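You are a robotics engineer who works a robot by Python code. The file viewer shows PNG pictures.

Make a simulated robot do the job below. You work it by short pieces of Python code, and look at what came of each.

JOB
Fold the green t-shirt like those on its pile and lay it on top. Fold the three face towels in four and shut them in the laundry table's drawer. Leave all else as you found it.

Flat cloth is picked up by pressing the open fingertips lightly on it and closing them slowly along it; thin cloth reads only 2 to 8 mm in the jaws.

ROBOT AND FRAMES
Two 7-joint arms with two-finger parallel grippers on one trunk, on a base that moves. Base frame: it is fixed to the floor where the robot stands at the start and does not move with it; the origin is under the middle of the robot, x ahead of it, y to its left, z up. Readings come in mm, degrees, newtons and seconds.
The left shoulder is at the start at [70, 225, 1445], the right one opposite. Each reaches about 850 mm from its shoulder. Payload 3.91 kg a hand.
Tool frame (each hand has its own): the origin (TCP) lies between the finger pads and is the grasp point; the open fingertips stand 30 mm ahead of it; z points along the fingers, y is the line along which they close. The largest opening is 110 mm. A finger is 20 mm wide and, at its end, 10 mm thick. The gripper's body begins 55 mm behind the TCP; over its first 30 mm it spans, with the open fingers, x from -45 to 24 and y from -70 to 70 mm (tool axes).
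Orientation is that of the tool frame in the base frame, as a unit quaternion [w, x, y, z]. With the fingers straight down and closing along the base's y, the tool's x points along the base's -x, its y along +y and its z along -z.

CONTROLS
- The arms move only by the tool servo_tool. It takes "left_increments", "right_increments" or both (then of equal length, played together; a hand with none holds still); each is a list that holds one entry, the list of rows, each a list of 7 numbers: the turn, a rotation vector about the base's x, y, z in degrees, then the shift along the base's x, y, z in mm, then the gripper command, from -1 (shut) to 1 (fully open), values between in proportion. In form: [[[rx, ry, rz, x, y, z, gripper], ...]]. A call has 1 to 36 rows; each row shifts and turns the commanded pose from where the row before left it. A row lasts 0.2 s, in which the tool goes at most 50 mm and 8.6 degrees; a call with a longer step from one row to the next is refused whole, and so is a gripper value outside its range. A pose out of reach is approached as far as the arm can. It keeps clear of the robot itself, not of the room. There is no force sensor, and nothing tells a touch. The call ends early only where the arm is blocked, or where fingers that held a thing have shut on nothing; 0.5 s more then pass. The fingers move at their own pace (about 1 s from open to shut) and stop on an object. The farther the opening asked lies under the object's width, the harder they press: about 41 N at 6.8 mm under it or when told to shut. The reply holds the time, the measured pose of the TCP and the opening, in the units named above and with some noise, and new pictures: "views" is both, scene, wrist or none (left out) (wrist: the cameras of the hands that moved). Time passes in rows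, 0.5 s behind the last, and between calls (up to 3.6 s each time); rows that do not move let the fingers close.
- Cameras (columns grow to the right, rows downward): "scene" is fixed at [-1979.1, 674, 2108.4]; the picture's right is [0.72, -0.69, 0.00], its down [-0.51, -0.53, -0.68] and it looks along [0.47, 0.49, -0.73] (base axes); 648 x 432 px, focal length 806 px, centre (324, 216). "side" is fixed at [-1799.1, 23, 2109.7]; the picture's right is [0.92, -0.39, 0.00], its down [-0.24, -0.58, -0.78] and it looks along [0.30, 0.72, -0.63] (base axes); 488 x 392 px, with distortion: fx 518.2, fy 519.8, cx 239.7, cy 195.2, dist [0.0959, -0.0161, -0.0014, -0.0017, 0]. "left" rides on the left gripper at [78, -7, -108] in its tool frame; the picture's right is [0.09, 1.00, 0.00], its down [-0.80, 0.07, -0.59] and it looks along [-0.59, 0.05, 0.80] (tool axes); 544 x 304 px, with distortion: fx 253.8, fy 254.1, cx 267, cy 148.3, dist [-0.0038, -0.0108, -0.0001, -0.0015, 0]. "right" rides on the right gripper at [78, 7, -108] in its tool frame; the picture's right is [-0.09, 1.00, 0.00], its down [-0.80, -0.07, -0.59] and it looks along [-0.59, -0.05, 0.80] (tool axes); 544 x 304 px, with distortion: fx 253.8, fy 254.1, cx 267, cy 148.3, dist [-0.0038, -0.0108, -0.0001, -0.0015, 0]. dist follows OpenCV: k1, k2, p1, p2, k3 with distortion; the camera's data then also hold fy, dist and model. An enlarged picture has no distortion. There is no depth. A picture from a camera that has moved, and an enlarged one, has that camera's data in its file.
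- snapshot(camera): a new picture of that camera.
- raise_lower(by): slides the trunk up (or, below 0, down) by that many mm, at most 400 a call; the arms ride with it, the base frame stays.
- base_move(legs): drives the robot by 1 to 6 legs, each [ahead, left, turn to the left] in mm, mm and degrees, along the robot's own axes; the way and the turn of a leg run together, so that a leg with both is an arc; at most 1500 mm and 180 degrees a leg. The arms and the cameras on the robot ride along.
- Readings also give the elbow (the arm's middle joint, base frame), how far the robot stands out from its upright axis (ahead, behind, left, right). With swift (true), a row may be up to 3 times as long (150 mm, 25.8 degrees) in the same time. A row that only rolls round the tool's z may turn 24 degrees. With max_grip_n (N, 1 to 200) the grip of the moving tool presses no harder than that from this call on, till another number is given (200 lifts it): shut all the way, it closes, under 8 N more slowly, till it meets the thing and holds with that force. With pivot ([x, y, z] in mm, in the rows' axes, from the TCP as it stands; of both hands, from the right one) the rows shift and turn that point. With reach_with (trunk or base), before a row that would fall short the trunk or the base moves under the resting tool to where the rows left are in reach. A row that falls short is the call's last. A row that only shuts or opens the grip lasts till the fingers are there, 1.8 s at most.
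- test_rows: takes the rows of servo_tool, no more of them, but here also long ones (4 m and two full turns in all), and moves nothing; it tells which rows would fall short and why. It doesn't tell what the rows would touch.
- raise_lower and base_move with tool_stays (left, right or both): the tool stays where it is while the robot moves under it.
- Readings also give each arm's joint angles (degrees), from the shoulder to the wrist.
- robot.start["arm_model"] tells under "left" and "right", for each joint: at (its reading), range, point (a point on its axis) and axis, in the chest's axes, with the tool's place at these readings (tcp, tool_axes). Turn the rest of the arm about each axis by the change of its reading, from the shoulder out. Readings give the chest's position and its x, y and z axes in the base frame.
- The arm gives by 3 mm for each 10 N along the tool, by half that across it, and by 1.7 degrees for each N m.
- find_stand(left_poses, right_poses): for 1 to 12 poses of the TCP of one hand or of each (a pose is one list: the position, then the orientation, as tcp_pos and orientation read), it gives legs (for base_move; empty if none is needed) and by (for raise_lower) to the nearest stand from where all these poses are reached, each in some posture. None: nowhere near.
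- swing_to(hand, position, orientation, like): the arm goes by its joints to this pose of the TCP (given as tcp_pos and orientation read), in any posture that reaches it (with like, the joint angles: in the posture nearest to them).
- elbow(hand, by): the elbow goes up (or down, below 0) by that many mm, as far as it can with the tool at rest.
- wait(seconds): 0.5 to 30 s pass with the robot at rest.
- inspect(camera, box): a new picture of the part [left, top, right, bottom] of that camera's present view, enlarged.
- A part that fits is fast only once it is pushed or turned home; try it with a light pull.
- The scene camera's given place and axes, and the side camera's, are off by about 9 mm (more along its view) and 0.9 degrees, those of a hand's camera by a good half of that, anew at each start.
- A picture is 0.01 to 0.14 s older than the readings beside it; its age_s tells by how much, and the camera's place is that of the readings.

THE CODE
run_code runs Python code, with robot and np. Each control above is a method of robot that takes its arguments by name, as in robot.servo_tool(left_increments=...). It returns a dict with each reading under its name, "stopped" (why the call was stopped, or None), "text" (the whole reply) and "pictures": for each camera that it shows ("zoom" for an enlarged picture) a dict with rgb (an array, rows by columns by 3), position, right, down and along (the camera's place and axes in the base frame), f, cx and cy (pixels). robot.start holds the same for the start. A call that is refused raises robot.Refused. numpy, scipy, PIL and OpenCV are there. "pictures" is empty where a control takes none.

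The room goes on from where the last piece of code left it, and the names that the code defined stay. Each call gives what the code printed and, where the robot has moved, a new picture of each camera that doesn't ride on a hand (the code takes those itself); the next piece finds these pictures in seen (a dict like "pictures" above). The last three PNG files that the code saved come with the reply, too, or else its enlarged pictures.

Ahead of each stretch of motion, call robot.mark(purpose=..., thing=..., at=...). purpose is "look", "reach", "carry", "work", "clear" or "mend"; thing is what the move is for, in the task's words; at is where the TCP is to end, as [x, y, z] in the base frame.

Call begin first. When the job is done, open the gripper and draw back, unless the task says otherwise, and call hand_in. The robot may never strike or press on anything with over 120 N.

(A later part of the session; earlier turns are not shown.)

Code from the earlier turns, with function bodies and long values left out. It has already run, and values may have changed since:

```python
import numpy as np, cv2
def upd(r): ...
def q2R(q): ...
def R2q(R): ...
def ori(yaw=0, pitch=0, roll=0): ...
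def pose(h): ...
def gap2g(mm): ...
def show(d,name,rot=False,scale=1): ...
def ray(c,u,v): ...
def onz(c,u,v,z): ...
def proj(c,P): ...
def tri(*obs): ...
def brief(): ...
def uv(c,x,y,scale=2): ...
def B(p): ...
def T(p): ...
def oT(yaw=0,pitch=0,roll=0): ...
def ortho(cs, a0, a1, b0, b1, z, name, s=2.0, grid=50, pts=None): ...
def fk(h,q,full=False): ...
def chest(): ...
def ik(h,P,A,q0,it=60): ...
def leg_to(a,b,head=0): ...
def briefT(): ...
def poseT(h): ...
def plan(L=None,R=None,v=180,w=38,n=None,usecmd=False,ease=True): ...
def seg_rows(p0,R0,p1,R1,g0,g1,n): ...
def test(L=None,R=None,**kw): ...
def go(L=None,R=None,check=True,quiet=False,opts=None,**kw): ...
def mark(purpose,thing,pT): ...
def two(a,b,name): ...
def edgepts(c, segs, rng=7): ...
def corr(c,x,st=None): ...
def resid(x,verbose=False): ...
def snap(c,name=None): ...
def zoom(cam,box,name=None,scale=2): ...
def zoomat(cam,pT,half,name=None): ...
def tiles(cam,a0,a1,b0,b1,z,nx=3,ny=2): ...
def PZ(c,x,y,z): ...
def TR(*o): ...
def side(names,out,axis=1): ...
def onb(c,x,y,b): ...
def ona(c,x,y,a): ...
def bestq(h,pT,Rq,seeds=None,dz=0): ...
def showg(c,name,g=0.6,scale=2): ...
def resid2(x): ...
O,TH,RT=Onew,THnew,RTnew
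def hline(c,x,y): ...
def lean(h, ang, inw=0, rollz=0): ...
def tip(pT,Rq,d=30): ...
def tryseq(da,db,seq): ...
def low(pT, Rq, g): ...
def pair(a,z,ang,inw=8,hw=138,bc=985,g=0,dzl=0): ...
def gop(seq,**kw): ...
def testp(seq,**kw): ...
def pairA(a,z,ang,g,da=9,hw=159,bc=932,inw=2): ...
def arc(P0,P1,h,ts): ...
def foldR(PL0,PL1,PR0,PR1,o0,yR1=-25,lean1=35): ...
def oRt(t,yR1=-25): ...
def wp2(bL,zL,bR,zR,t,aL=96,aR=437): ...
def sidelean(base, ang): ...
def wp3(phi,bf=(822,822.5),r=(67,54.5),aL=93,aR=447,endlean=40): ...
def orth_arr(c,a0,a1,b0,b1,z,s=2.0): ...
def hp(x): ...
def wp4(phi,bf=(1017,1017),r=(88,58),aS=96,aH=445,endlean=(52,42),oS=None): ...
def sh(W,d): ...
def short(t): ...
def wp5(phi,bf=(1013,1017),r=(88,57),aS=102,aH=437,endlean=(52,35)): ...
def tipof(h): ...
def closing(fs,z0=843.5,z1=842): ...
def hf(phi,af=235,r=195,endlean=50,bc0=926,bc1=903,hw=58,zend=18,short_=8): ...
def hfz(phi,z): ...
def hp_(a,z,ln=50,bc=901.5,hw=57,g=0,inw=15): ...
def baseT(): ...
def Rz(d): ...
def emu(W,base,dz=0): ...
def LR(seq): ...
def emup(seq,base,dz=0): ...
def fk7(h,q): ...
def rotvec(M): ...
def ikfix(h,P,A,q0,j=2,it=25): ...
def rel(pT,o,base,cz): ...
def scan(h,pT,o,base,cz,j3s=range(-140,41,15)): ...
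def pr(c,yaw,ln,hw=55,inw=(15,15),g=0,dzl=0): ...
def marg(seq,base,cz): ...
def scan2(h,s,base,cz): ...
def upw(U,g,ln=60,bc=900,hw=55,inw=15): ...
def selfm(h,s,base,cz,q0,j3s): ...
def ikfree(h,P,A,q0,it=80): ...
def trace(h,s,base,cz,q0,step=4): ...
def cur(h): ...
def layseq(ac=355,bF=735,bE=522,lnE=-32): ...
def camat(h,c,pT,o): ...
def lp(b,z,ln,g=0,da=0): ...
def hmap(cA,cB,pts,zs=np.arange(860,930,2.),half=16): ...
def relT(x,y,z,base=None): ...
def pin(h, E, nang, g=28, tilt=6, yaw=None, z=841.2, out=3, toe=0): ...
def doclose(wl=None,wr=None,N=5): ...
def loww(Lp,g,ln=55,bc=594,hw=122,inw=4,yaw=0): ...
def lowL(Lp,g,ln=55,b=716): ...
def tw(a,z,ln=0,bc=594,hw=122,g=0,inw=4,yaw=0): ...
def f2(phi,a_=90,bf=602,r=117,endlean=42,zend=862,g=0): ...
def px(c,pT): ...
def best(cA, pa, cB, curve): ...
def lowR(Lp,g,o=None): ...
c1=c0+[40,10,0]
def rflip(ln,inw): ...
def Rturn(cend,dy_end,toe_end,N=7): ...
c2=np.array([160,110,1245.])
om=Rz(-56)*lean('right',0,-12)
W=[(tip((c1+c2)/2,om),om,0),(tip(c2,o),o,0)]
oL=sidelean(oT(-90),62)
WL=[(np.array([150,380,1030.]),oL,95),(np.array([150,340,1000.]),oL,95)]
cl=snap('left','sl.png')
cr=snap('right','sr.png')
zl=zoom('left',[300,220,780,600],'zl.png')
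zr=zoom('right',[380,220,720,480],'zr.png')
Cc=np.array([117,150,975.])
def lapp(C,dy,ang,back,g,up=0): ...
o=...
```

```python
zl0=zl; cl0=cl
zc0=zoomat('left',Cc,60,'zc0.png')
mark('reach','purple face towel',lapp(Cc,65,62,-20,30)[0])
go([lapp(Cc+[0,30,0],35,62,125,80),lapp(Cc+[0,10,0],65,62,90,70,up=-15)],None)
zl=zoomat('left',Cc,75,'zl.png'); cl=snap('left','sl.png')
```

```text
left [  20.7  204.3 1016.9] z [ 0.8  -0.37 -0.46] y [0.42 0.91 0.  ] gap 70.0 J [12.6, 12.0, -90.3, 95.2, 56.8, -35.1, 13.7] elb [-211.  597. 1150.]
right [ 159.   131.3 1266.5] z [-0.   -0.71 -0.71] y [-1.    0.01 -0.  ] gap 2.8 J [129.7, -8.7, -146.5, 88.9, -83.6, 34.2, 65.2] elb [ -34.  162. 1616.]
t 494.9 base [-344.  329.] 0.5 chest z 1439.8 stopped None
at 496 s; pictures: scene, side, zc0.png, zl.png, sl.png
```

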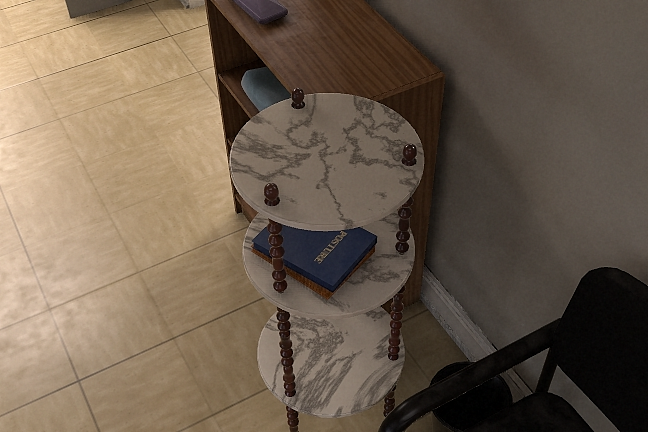

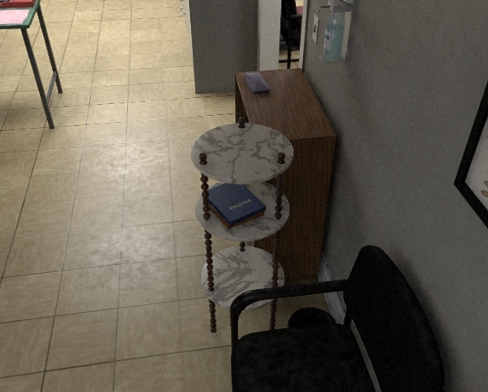

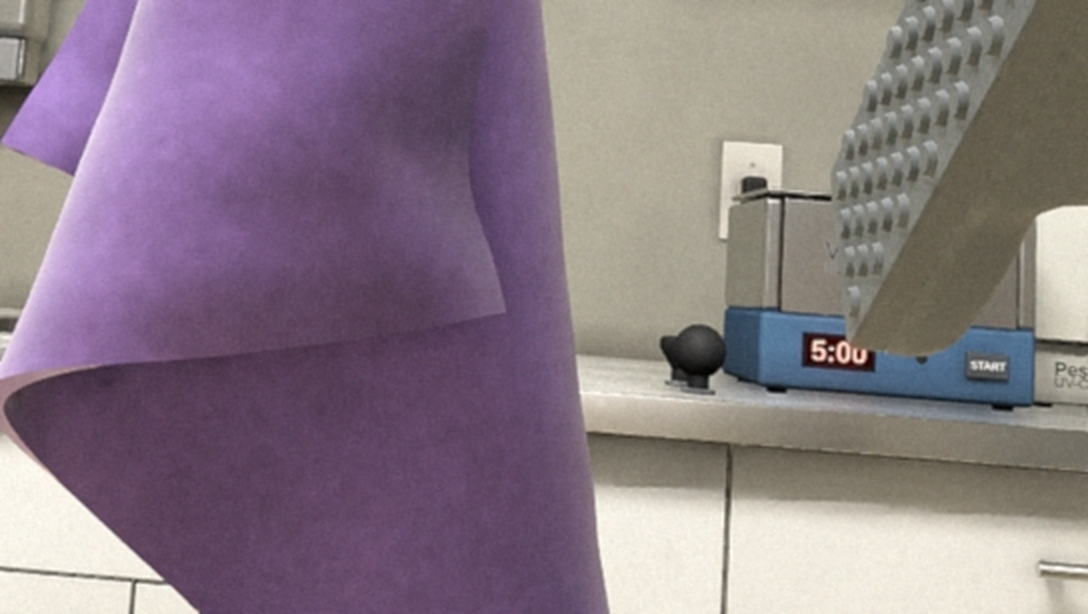

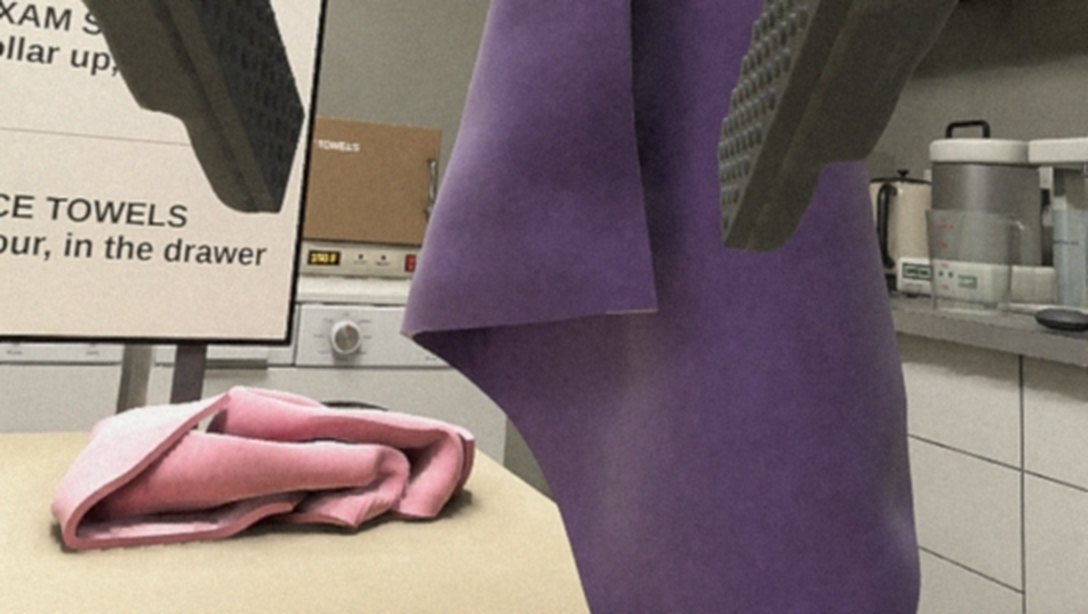

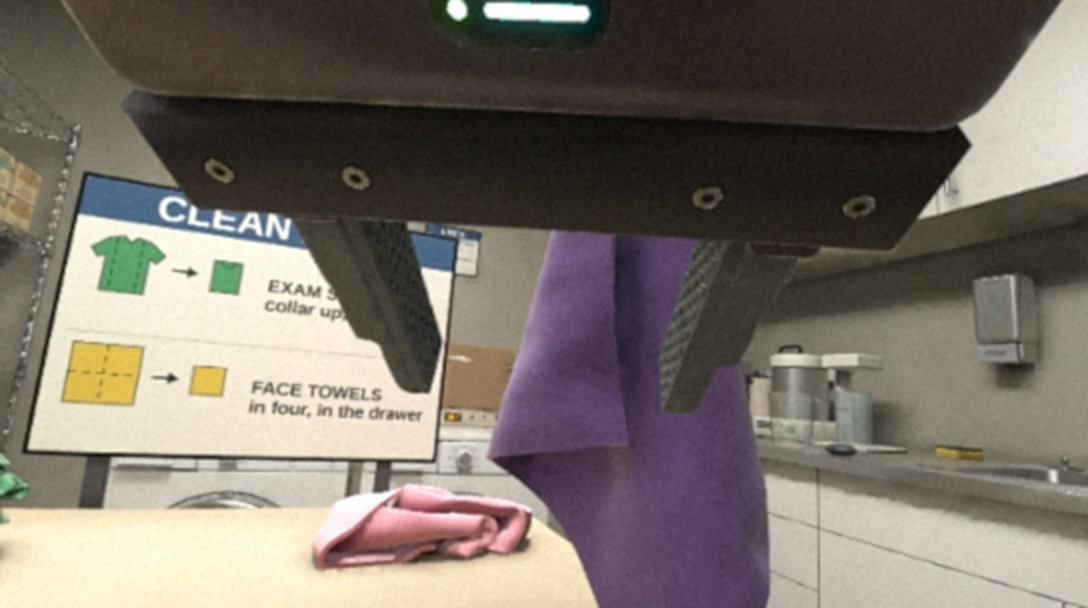

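```python
print(TR((zc0,505,313),(zl,657,311)))
ed=[(657,311),(650,250),(640,180),(633,100),(630,0)]
for p in [(490,255),(470,190),(470,120),(485,10)]: print('edge',best(zc0,p,zl,ed))
lo=[(657,311),(600,313),(540,322),(470,329),(410,333)]
for p in [(420,325),(300,343),(150,360),(30,375)]: print('low',best(zc0,p,zl,lo))
print(PZ(zr,325,260,930),PZ(zr,325,260,900), onb(zc0,580,400,80),onb(zc0,580,400,100), ona(zl,900,400,110), ona(zl,900,400,130))
```

```text
(array([123. , 115. , 973.4]), [0.7, 0.7])
edge (np.float64(0.09721163988150282), array([652., 268.]), array([127.1, 114.8, 984.9]))
edge (np.float64(0.23464607113946234), array([645., 215.]), array([132.3, 114.6, 998.7]))
edge (np.float64(0.08607520247876489), array([638., 160.]), array([ 133.4,  117. , 1013.9]))
edge (np.float64(0.5008915547498387), array([632.,  75.]), array([ 131.8,  121.3, 1037.8]))
low (np.float64(0.05878846789328515), array([565., 318.]), array([141.2, 133. , 969.4]))
low (np.float64(0.027836067373533828), array([508., 325.]), array([165.2, 139.6, 964.2]))
low (np.float64(0.043027586528042304), array([460., 330.]), array([194.7, 143.4, 958.8]))
low (np.float64(0.002362180182679942), array([415., 333.]), array([216.8, 151.2, 954.6]))
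[ 95.3  73.5 930. ] [ 91.4  68.2 900. ] [102.4  80.  952.8] [104.4 100.  954.4] [110.   44.  953.5] [130.   24.3 949.3]
at 496 s; pictures: none, as the robot has not moved
```

```python
Gt=np.array([149,121,979.])
for dy,ang in [(80,62),(85,58),(75,62),(90,55)]:
    WL=[lapp(Gt,dy,ang,70,48),lapp(Gt,dy,ang,0,46)]
    print(dy,ang,short(test(WL,None)))
dy,ang=80,62
hang=tw(225,1175,0,bc=400,hw=125)
oRm=lean('right',0,-20)
WL=[lapp(Gt,dy,ang,70,48),lapp(Gt,dy,ang,0,46),lapp([165,260,1020],45,45,0,0),lapp([200,420,1110],15,20,0,0),hang[0]]
WR=[(None,None,0),(None,None,0),(tip([175,150,1230],lean('right',0,-35)),lean('right',0,-35),0),(tip([205,220,1200],lean('right',0,-12)),lean('right',0,-12),0),hang[1]]
print(short(test(WL,WR)))
```

```text
80 62 (5, 'every row is in reach')
85 58 (5, 'every row is in reach')
75 62 (5, 'every row is in reach')
90 55 (6, [('left', '6', 'the arm would meet the', '34.0')])
(21, 'every row is in reach')
at 499 s; pictures: scene, side
```

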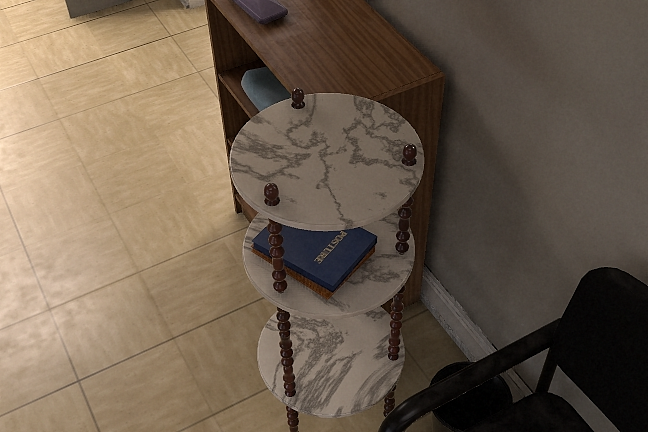

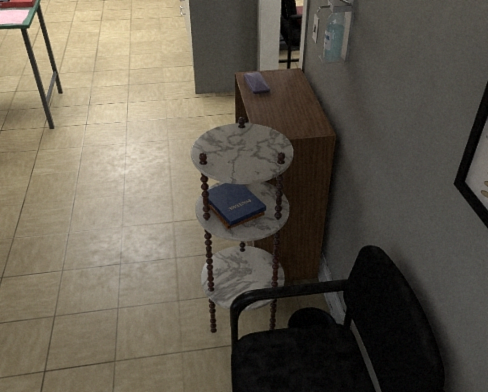

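```python
Gt=np.array([149,125,979.])
go([lapp(Gt,dy,ang,60,48),lapp(Gt,dy,ang,0,46)],None,v=90,usecmd=True)
zl=zoomat('left',Gt,65,'zl.png')
```

```text
left [122.5 129.7 993.2] z [ 0.87 -0.16 -0.47] y [ 0.18  0.98 -0.  ] gap 45.0 J [41.8, -11.9, -112.6, 59.9, 42.0, -63.2, 66.6] elb [ -87.  475. 1219.]
right [ 159.3  130.7 1266.3] z [-0.   -0.71 -0.71] y [-1.    0.01 -0.  ] gap 2.8 J [129.8, -8.6, -146.4, 89.1, -83.6, 34.1, 65.4] elb [ -34.  162. 1617.]
t 502.2 base [-344.  329.] 0.5 chest z 1440.3 stopped None
at 503 s; pictures: scene, side, zl.png
```

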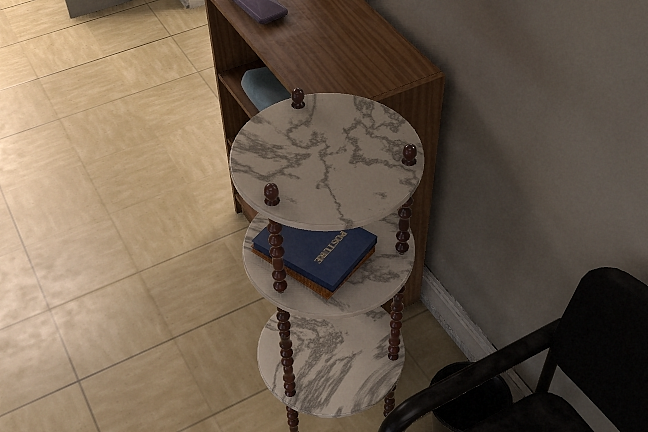

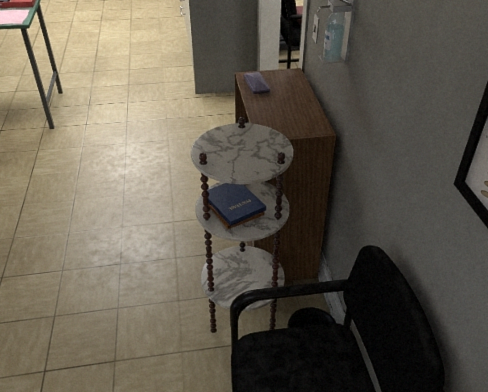

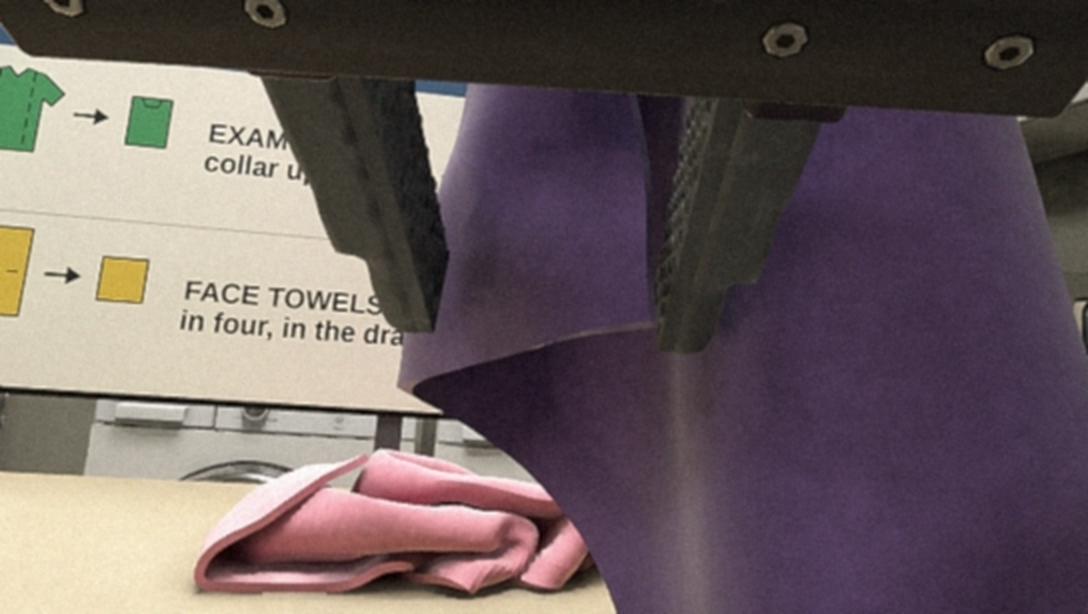

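```python
print(px(zl,[123,115,973.4]),px(zl,[141,133,969.4]),px(zl,[132,114.6,998.7]),px(zl,[216.8,151.2,954.6]))
z2=zoomat('left',[130,115,978],25,'zl2.png')
print(px(z2,[123,115,973.4]))
```

```text
(np.float64(617.0), np.float64(340.0)) (np.float64(508.0), np.float64(350.0)) (np.float64(617.0), np.float64(208.0)) (np.float64(422.0), np.float64(384.0))
(np.float64(562.0), np.float64(369.0))
at 505 s; pictures: zl2.png
```

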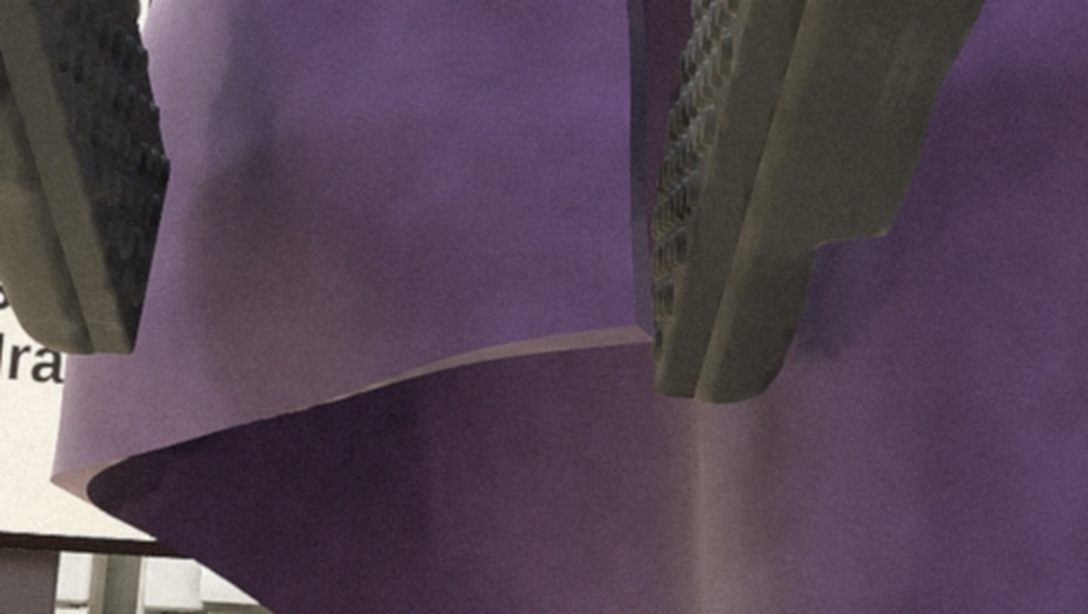

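```python
Ls=[lapp(Gt+[0.6*k,0.2*k,0],dy,ang,0,46*(1-k/5)) for k in range(1,6)]; Ls.append(Ls[-1])
go(Ls,None,n=[1]*6,usecmd=True,ease=False)
zl=zoomat('left',Gt,55,'zl.png')
```

```text
left [125.4 129.6 993.3] z [ 0.87 -0.15 -0.47] y [ 0.17  0.98 -0.  ] gap 8.0 J [41.7, -11.9, -111.8, 59.6, 41.3, -62.8, 66.4] elb [ -87.  475. 1219.]
right [ 159.4  130.9 1266.3] z [-0.   -0.71 -0.71] y [-1.    0.01 -0.  ] gap 2.8 J [129.8, -8.7, -146.4, 89.1, -83.6, 34.1, 65.4] elb [ -34.  162. 1616.]
t 508.0 base [-344.  329.] 0.5 chest z 1440.3 stopped None
at 508 s; pictures: scene, side, zl.png
```

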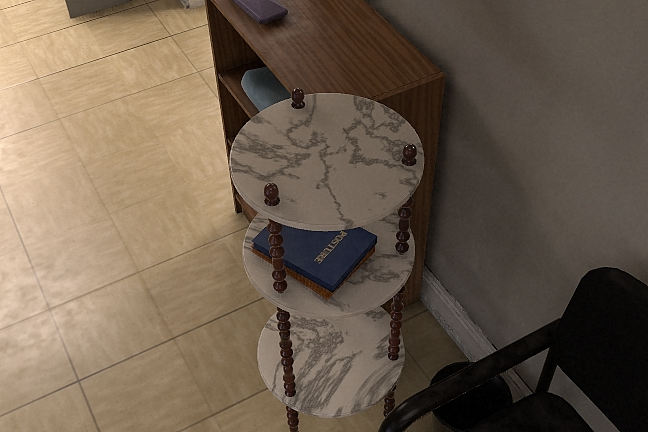

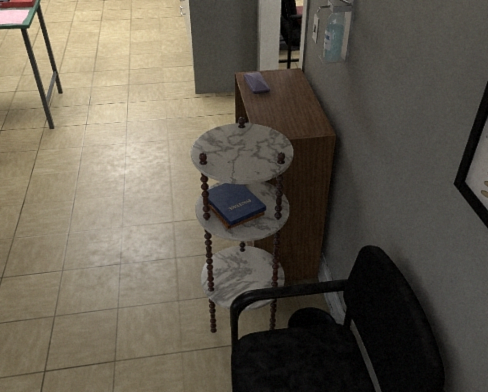

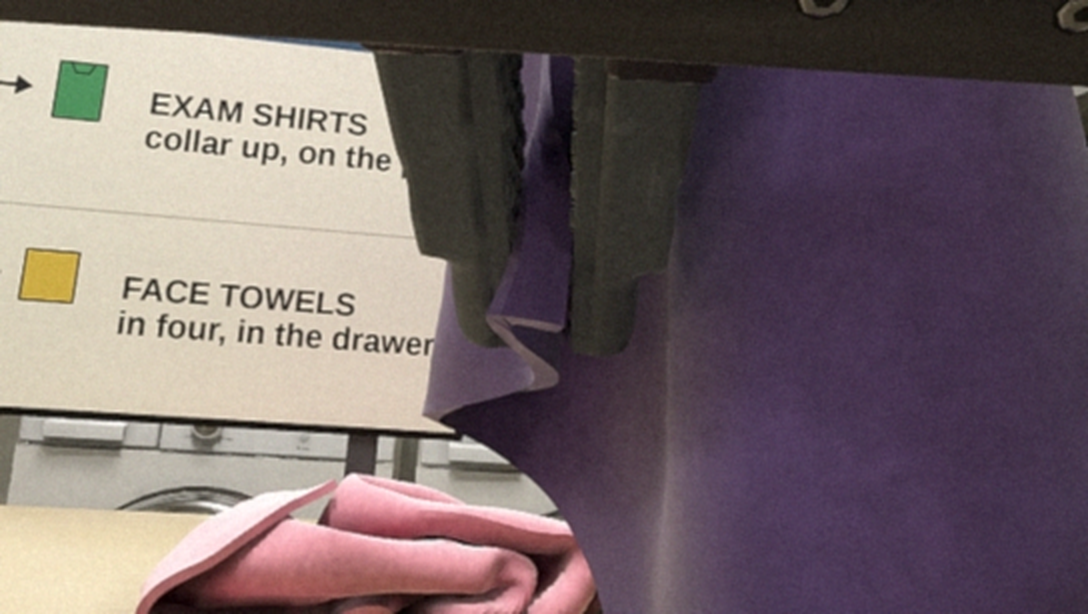

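```python
def spread(th,pr_,dyL,angL,toeR,d=252):
    pr_=np.array(pr_,float); t=np.radians(th); pl=pr_+d*np.array([0,np.sin(t),-np.cos(t)])
    oR=lean('right',0,toeR); return lapp(pl,dyL,angL,0,0),(tip(pr_,oR),oR,0)
BC=400
tq=lambda a,z,ln=0,g=0,hw=126: pr([a,BC,z],0,ln,hw=hw,inw=(2,12),g=g)
seq=[spread(22,(150,130,1245),55,52,-36,258),spread(45,(120,180,1235),28,36,-20),spread(68,(80,235,1205),10,16,-3),tq(35,1175,0)]
print(short(testp(seq)))
lay=[tq(40,1118,0),tq(120,1058,-4),tq(205,998,-8),tq(175,985,0),tq(130,965,16),tq(90,925,32),tq(70,885,44),tq(80,857,50)]
print(short(testp(seq+lay)))
```

```text
(16, 'every row is in reach')
(35, 'every row is in reach')
at 509 s; pictures: scene, side
```

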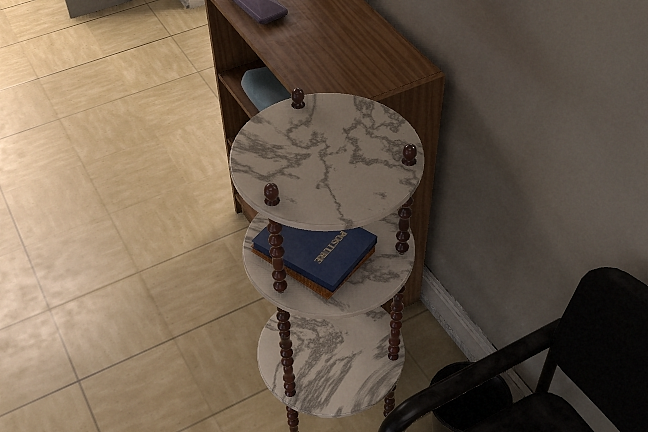

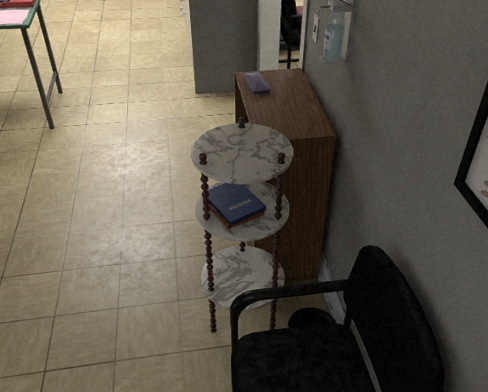

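```python
mark('work','purple face towel',seq[-1][1][0])
gop(seq,v=150,usecmd=True)
upd(robot.wait(seconds=1.0))
cl=snap('left','sl.png'); cr=snap('right','sr.png')
```

```text
left [  34.9  527.6 1206.1] z [-0.   -0.04 -1.  ] y [ 1. -0. -0.] gap 3.5 J [107.0, 56.0, -102.5, 127.2, -83.4, 9.3, 70.3] elb [ -99.  793. 1490.]
right [  34.2  269.  1205.1] z [-0.    0.22 -0.98] y [-1.    0.01  0.  ] gap 2.8 J [125.0, 32.6, -123.2, 126.1, -49.9, 15.8, 93.3] elb [ -49.  -42. 1582.]
t 512.8 base [-344.  329.] 0.5 chest z 1440.5 stopped None
at 515 s; pictures: scene, side, sl.png, sr.png
```

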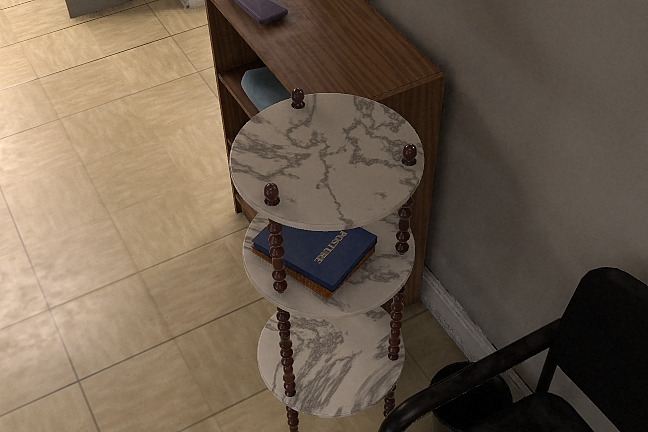

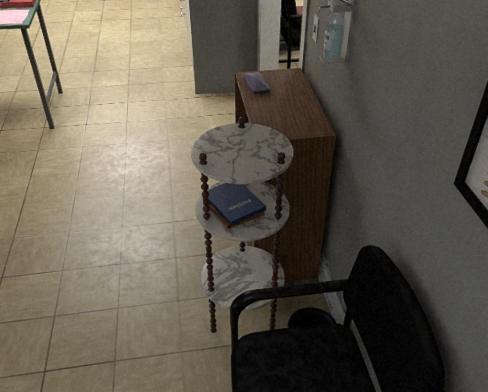

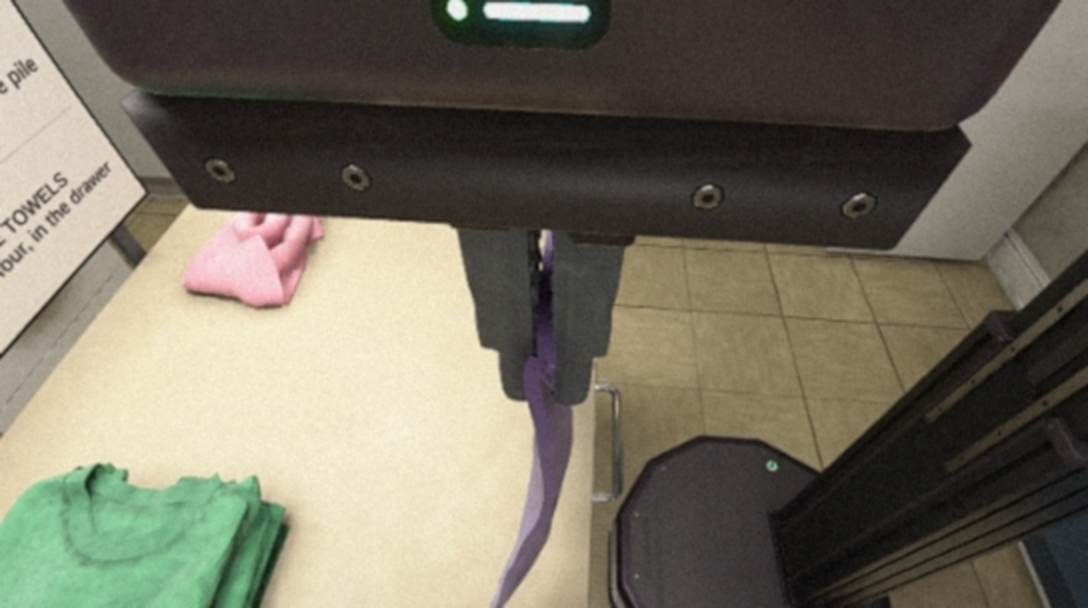

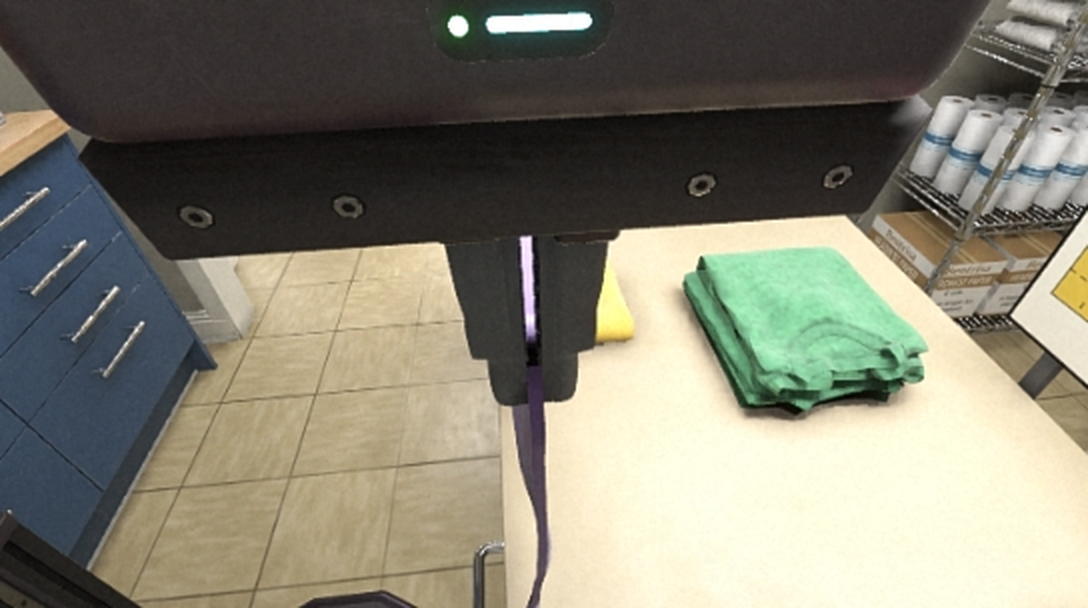

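```python
z1=zoom('left',[400,300,700,470],'zl.png'); z2=zoom('right',[380,300,680,470],'zr.png')
```

```text
at 516 s; pictures: zl.png, zr.png
```

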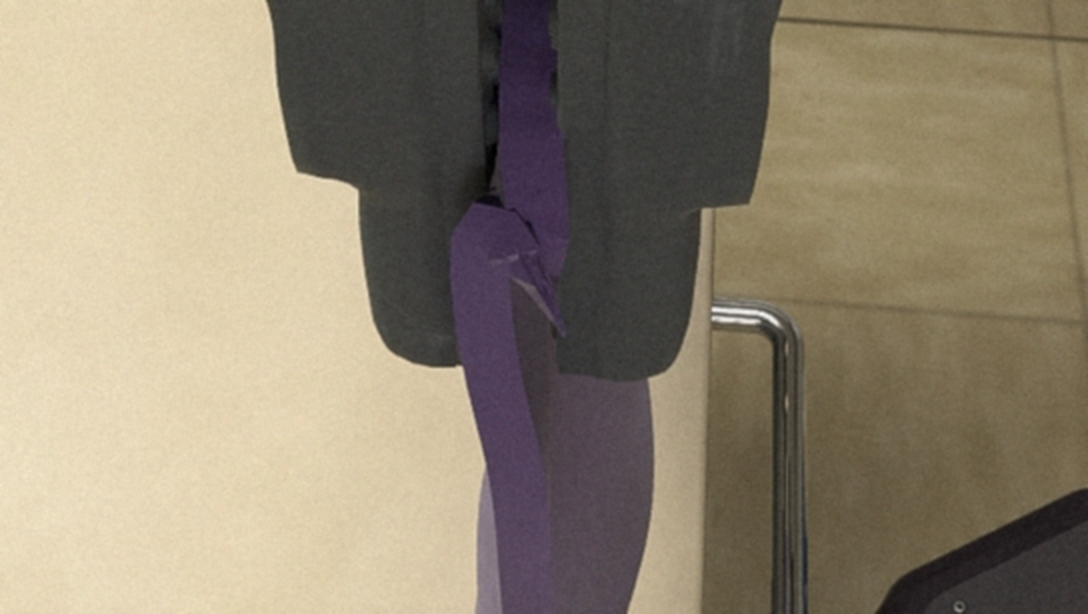

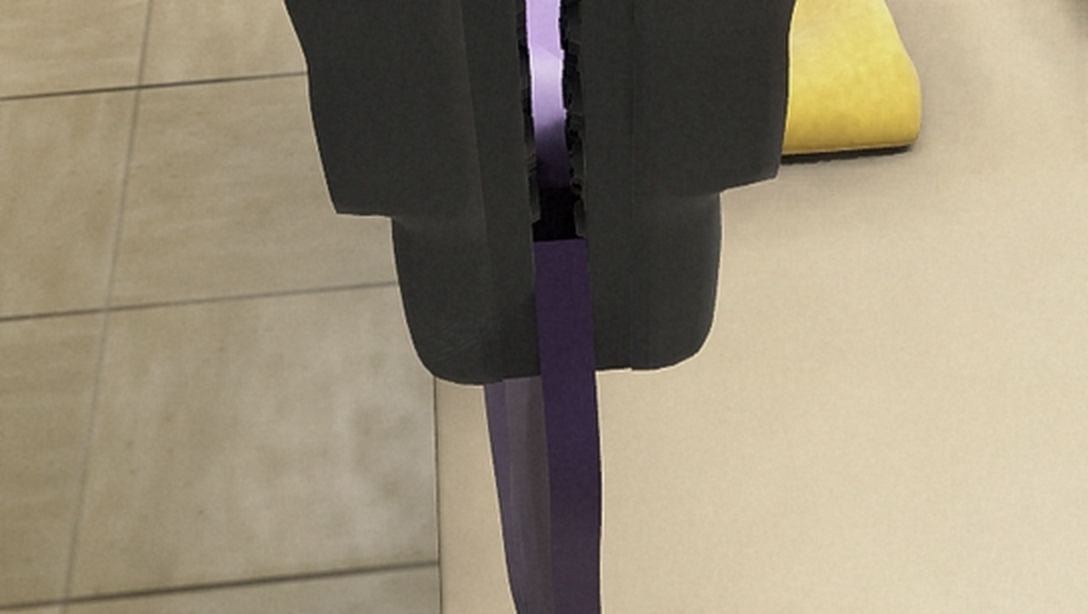

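```python
tq=lambda a,z,ln=0,g=0,hw=130: pr([a,BC,z],0,ln,hw=hw,inw=(2,12),g=g)
gop([tq(45,1128,0),tq(120,1068,-4),tq(205,1004,-8)],v=120,usecmd=True)
cl=snap('left','sl.png'); cr=snap('right','sr.png')
ortho([cl],-30,300,200,620,843,'ol.png'); ortho([cr],-30,300,200,620,843,'or.png'); side(['ol.png','or.png'],'o.png')
show(cl,'sl.png',True,2); show(cr,'sr.png',True,2); side(['ol.png','or.png'],'o.png')
```

```text
left [ 209.6  531.2 1034.2] z [-0.14 -0.04 -0.99] y [ 0.99 -0.   -0.14] gap 3.5 J [89.2, 23.3, -120.1, 63.7, -66.6, 19.1, 42.0] elb [   6.  659. 1426.]
right [ 209.4  264.8 1033.5] z [-0.14  0.21 -0.97] y [-0.99  0.    0.14] gap 2.8 J [92.1, 12.4, -127.1, 65.9, -49.0, 28.7, 62.2] elb [  27.   57. 1438.]
t 518.8 base [-344.  329.] 0.5 chest z 1439.6 stopped None
at 520 s; pictures: scene, side, sl.png, sr.png, o.png
```

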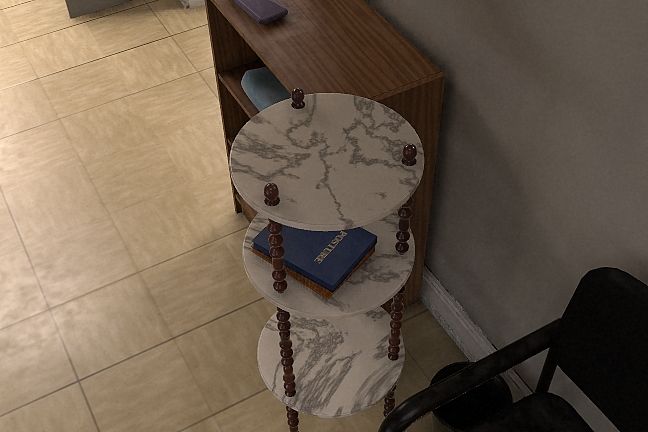

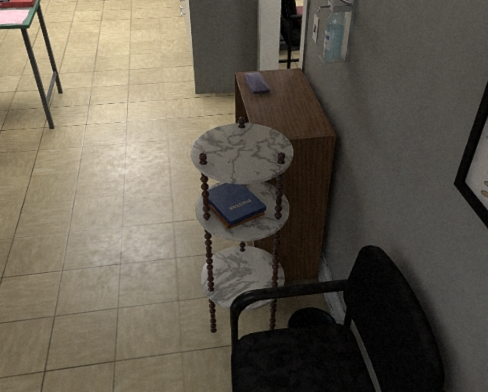

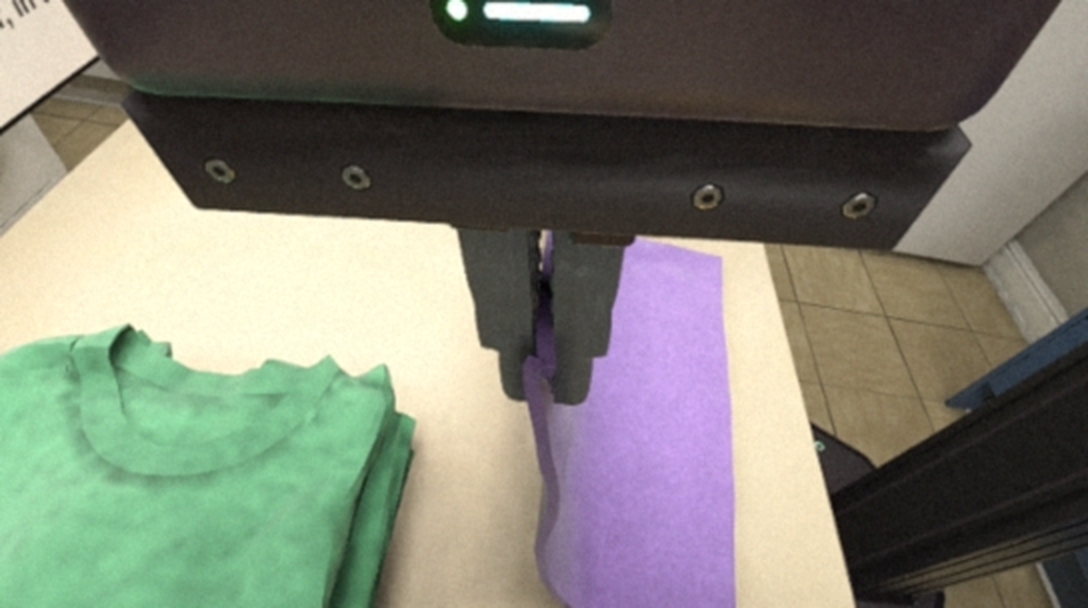

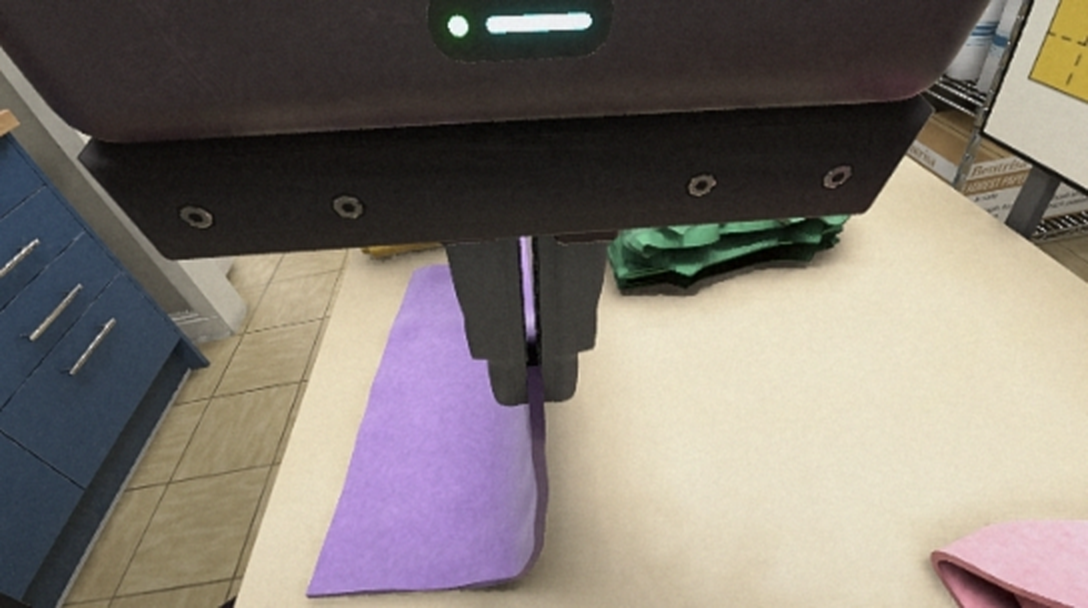

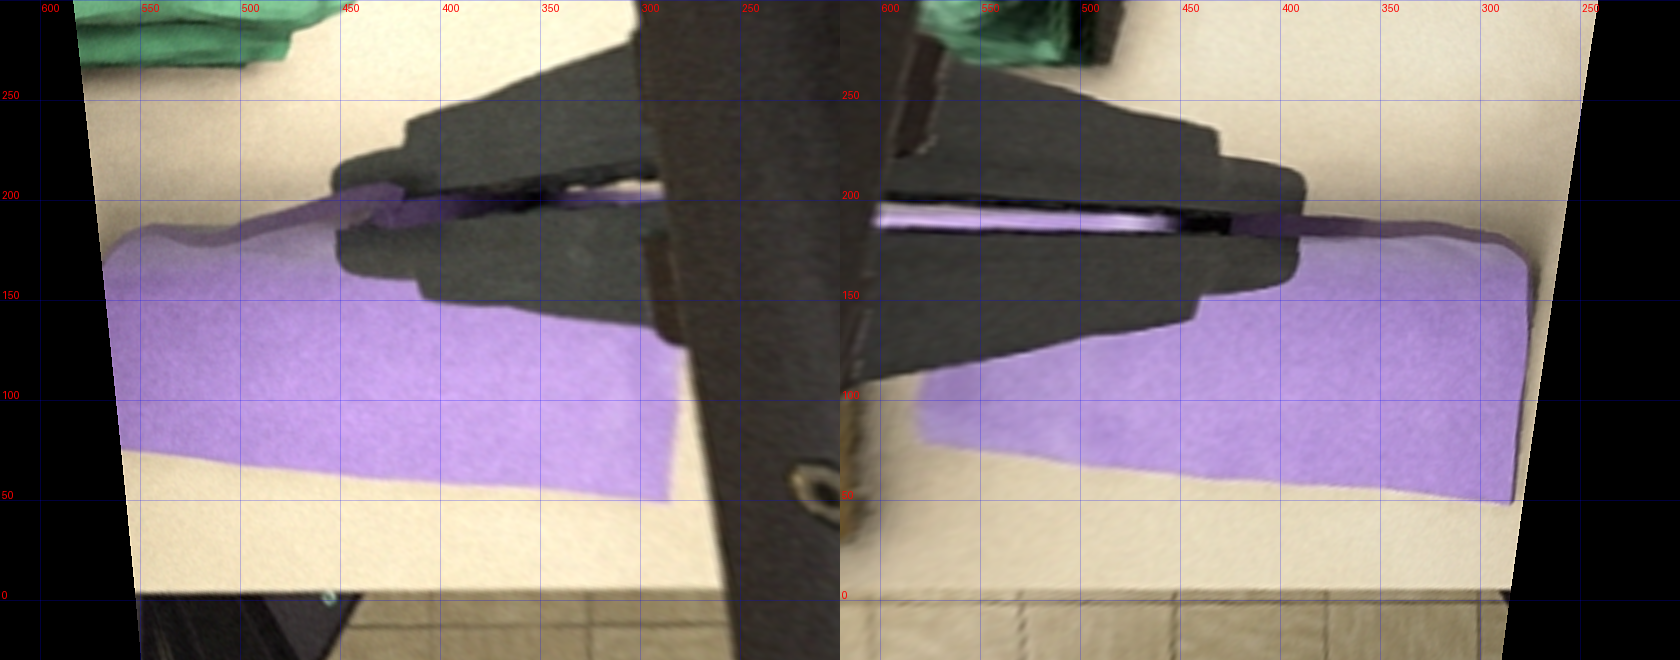

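```python
z1=zoom('left',[330,330,820,608],'zl.png'); z2=zoom('right',[280,330,770,608],'zr.png')
print('hemR',PZ(cr,308,595,843),PZ(cl,722,257,843),'hemL',PZ(cr,413,268,843))
for p,b in [((536,400),260),((541,450),263),((543,500),267),((540,550),272),((525,573),275),((480,583),277)]: print('R',p,onb(cr,*p,b),PZ(cr,*p,850))
for p,b in [((530,360),543),((536,400),546),((548,480),555),((540,545),562),((545,580),566),((570,605),568)]: print('L',p,onb(cl,*p,b),PZ(cl,*p,850))
print(T(cl['position']),T(cr['position']))
```

```text
hemR [ 49.2 284.3 843. ] [ 47.9 286.2 843. ] hemL [ 77.9 582.  843. ]
R (536, 400) [ 205.5  260.  1006.1] [188. 386. 850.]
R (541, 450) [202.1 263.  975.5] [188.1 346.1 850. ]
R (543, 500) [196.3 267.  934.6] [186.3 312.8 850. ]
R (540, 550) [186.  272.  878.8] [182.2 284.7 850. ]
R (525, 573) [172.9 275.  847.9] [173.2 274.1 850. ]
R (480, 583) [146.5 277.  839.7] [149.1 272.9 850. ]
L (530, 360) [ 211.3  543.  1032.7] [204.3 426.4 850. ]
L (536, 400) [ 207.6  546.  1017.6] [197.  455.9 850. ]
L (548, 480) [198.6 555.  982.6] [184.6 506.6 850. ]
L (540, 545) [193.9 562.  930.3] [185.8 542.5 850. ]
L (545, 580) [185.7 566.  886.4] [181.5 559.2 850. ]
L (570, 605) [166.2 568.  841.4] [167.6 569.3 850. ]
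[ 215.49355682  613.64749473 1143.36313963] [ 218.77795857  163.98611744 1125.06502708]
at 520 s; pictures: zl.png, zr.png
```

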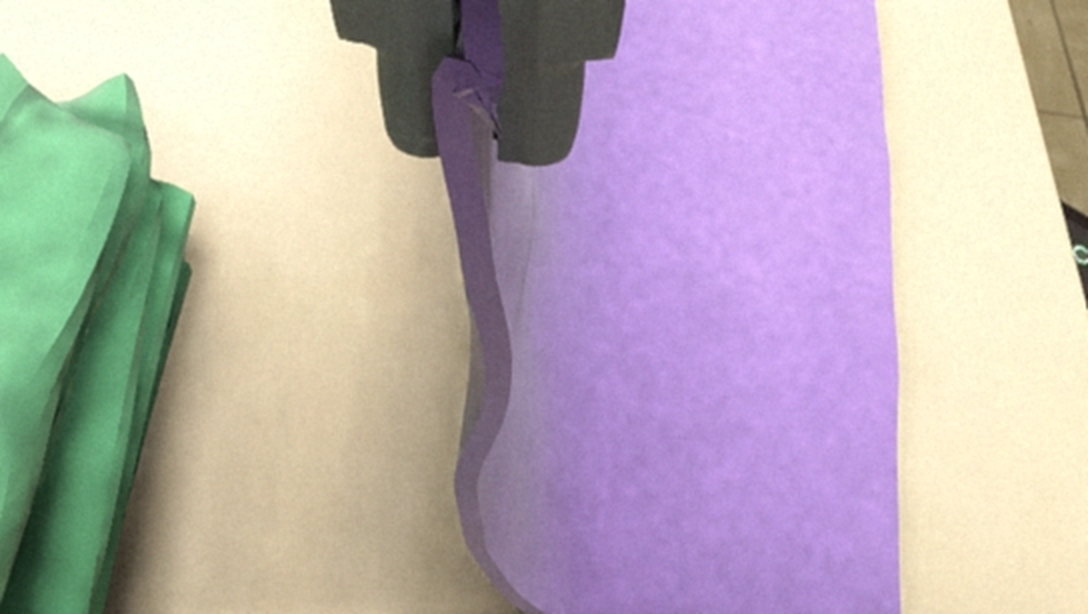

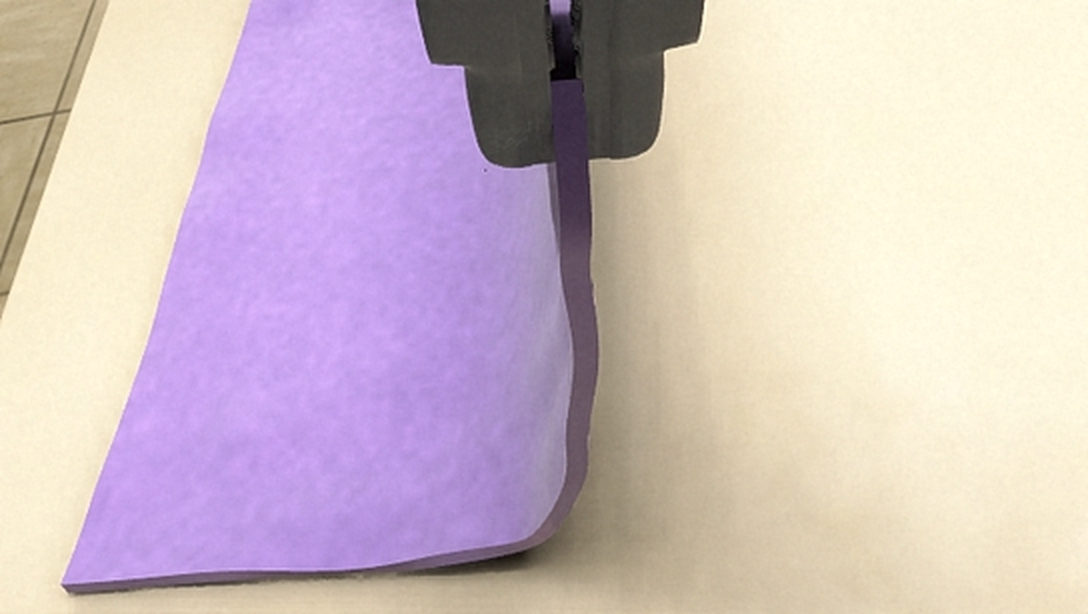

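```python
def t2(pl,pr_,ln,g=0,yaw=-5.7,inw=(2,10)):
    ol,or_=Rz(yaw)*lean('left',ln,inw[0]),Rz(yaw)*lean('right',ln,inw[1])
    return (tip(pl,ol),ol,g),(tip(pr_,or_),or_,g)
fold=[t2((220,543,972),(192,278,994),-2,yaw=-4),t2((176,550,952),(137,286,975),16),t2((142,554,916),(95,291,933),32),t2((125,556,880),(73,294,888),44),t2((122,557,858),(74,294,858),50)]
print(short(testp(fold)))
mark('work','purple face towel',fold[-1][1][0])
gop(fold,v=110,usecmd=True)
cl=snap('left','sl.png'); cr=snap('right','sr.png')
```

```text
(11, 'every row is in reach')
left [ 98.  559.4 878.3] z [ 0.76 -0.12 -0.64] y [ 0.64 -0.07  0.76] gap 3.5 J [47.6, 47.8, -124.7, 88.3, 36.6, -33.6, -4.6] elb [-126.  766. 1287.]
right [ 49.2 292.7 878.4] z [ 0.76  0.11 -0.64] y [-0.64  0.07 -0.76] gap 2.8 J [60.7, 9.9, -146.8, 87.9, 21.0, -69.4, 39.9] elb [ -19.   65. 1280.]
t 523.1 base [-344.  329.] 0.5 chest z 1439.8 stopped None
at 523 s; pictures: scene, side, sl.png, sr.png
```

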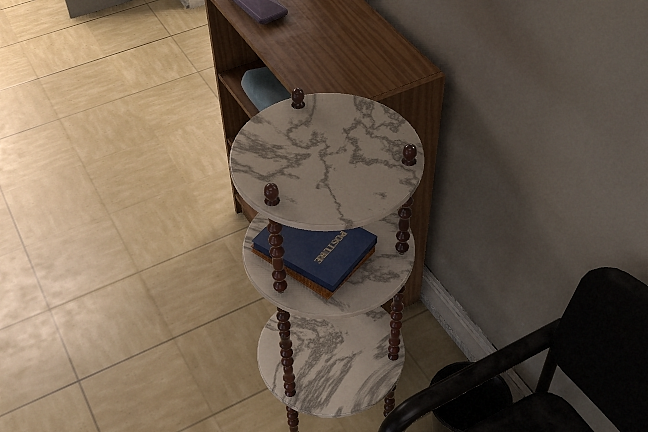

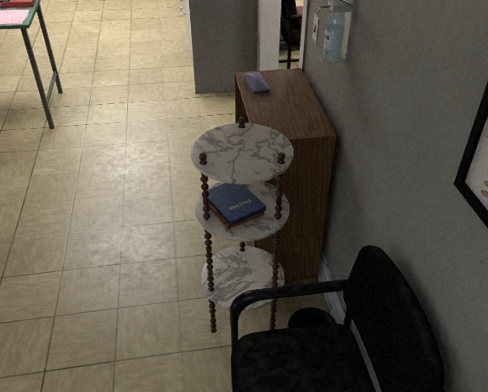

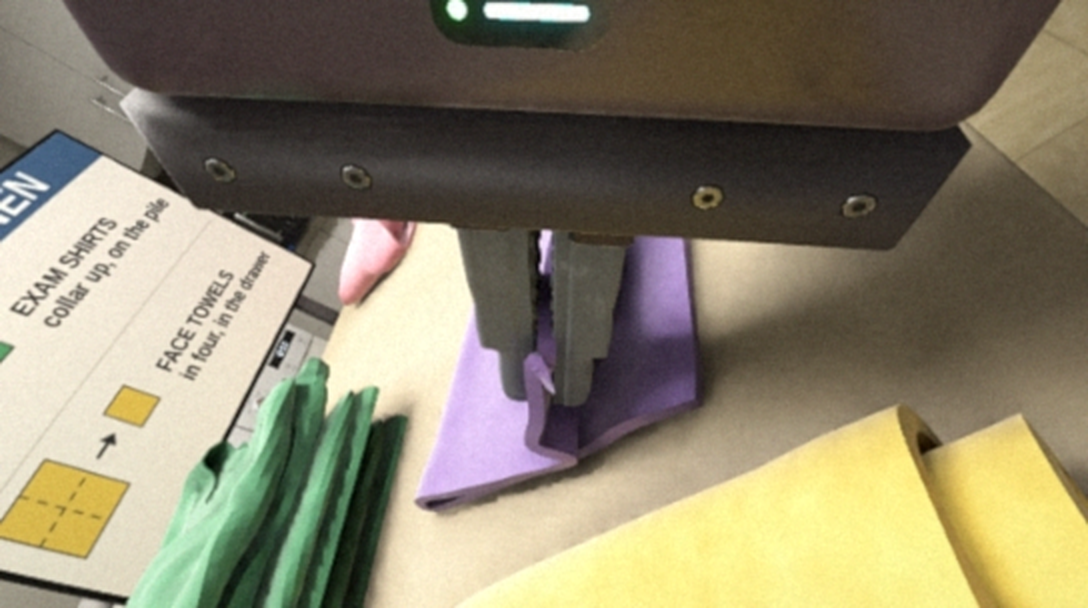

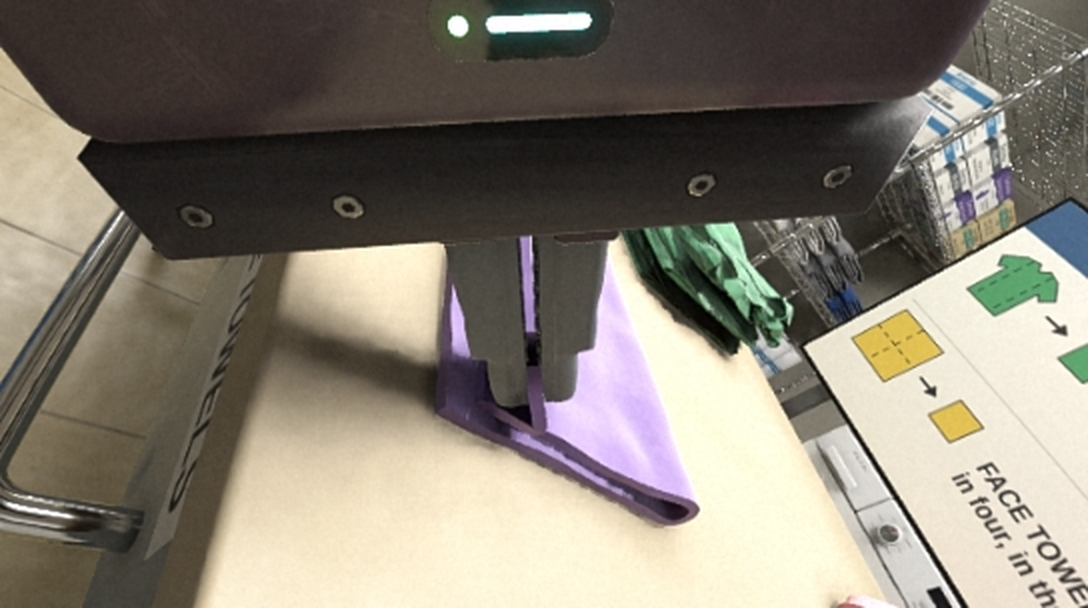

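```python
z1=zoom('left',[380,320,740,530],'zl.png'); z2=zoom('right',[400,340,740,540],'zr.png')
print('R hem',PZ(cr,438,411,843),'fold',PZ(cr,696,510,848),'pleat',PZ(cr,488,405,851),PZ(cr,541,430,851))
print('L hem',PZ(cl,698,402,843),'fold',PZ(cl,417,500,848),'pleat',PZ(cl,578,462,849),PZ(cl,528,442,855))
```

```text
R hem [ 46.7 282.  843. ] fold [191.7 279.4 848. ] pleat [ 58.6 284.1 851. ] [ 82.  283.5 851. ]
L hem [ 78.7 579.6 843. ] fold [217.6 563.1 848. ] pleat [116.7 583.6 849. ] [132.6 573.2 855. ]
at 523 s; pictures: zl.png, zr.png
```

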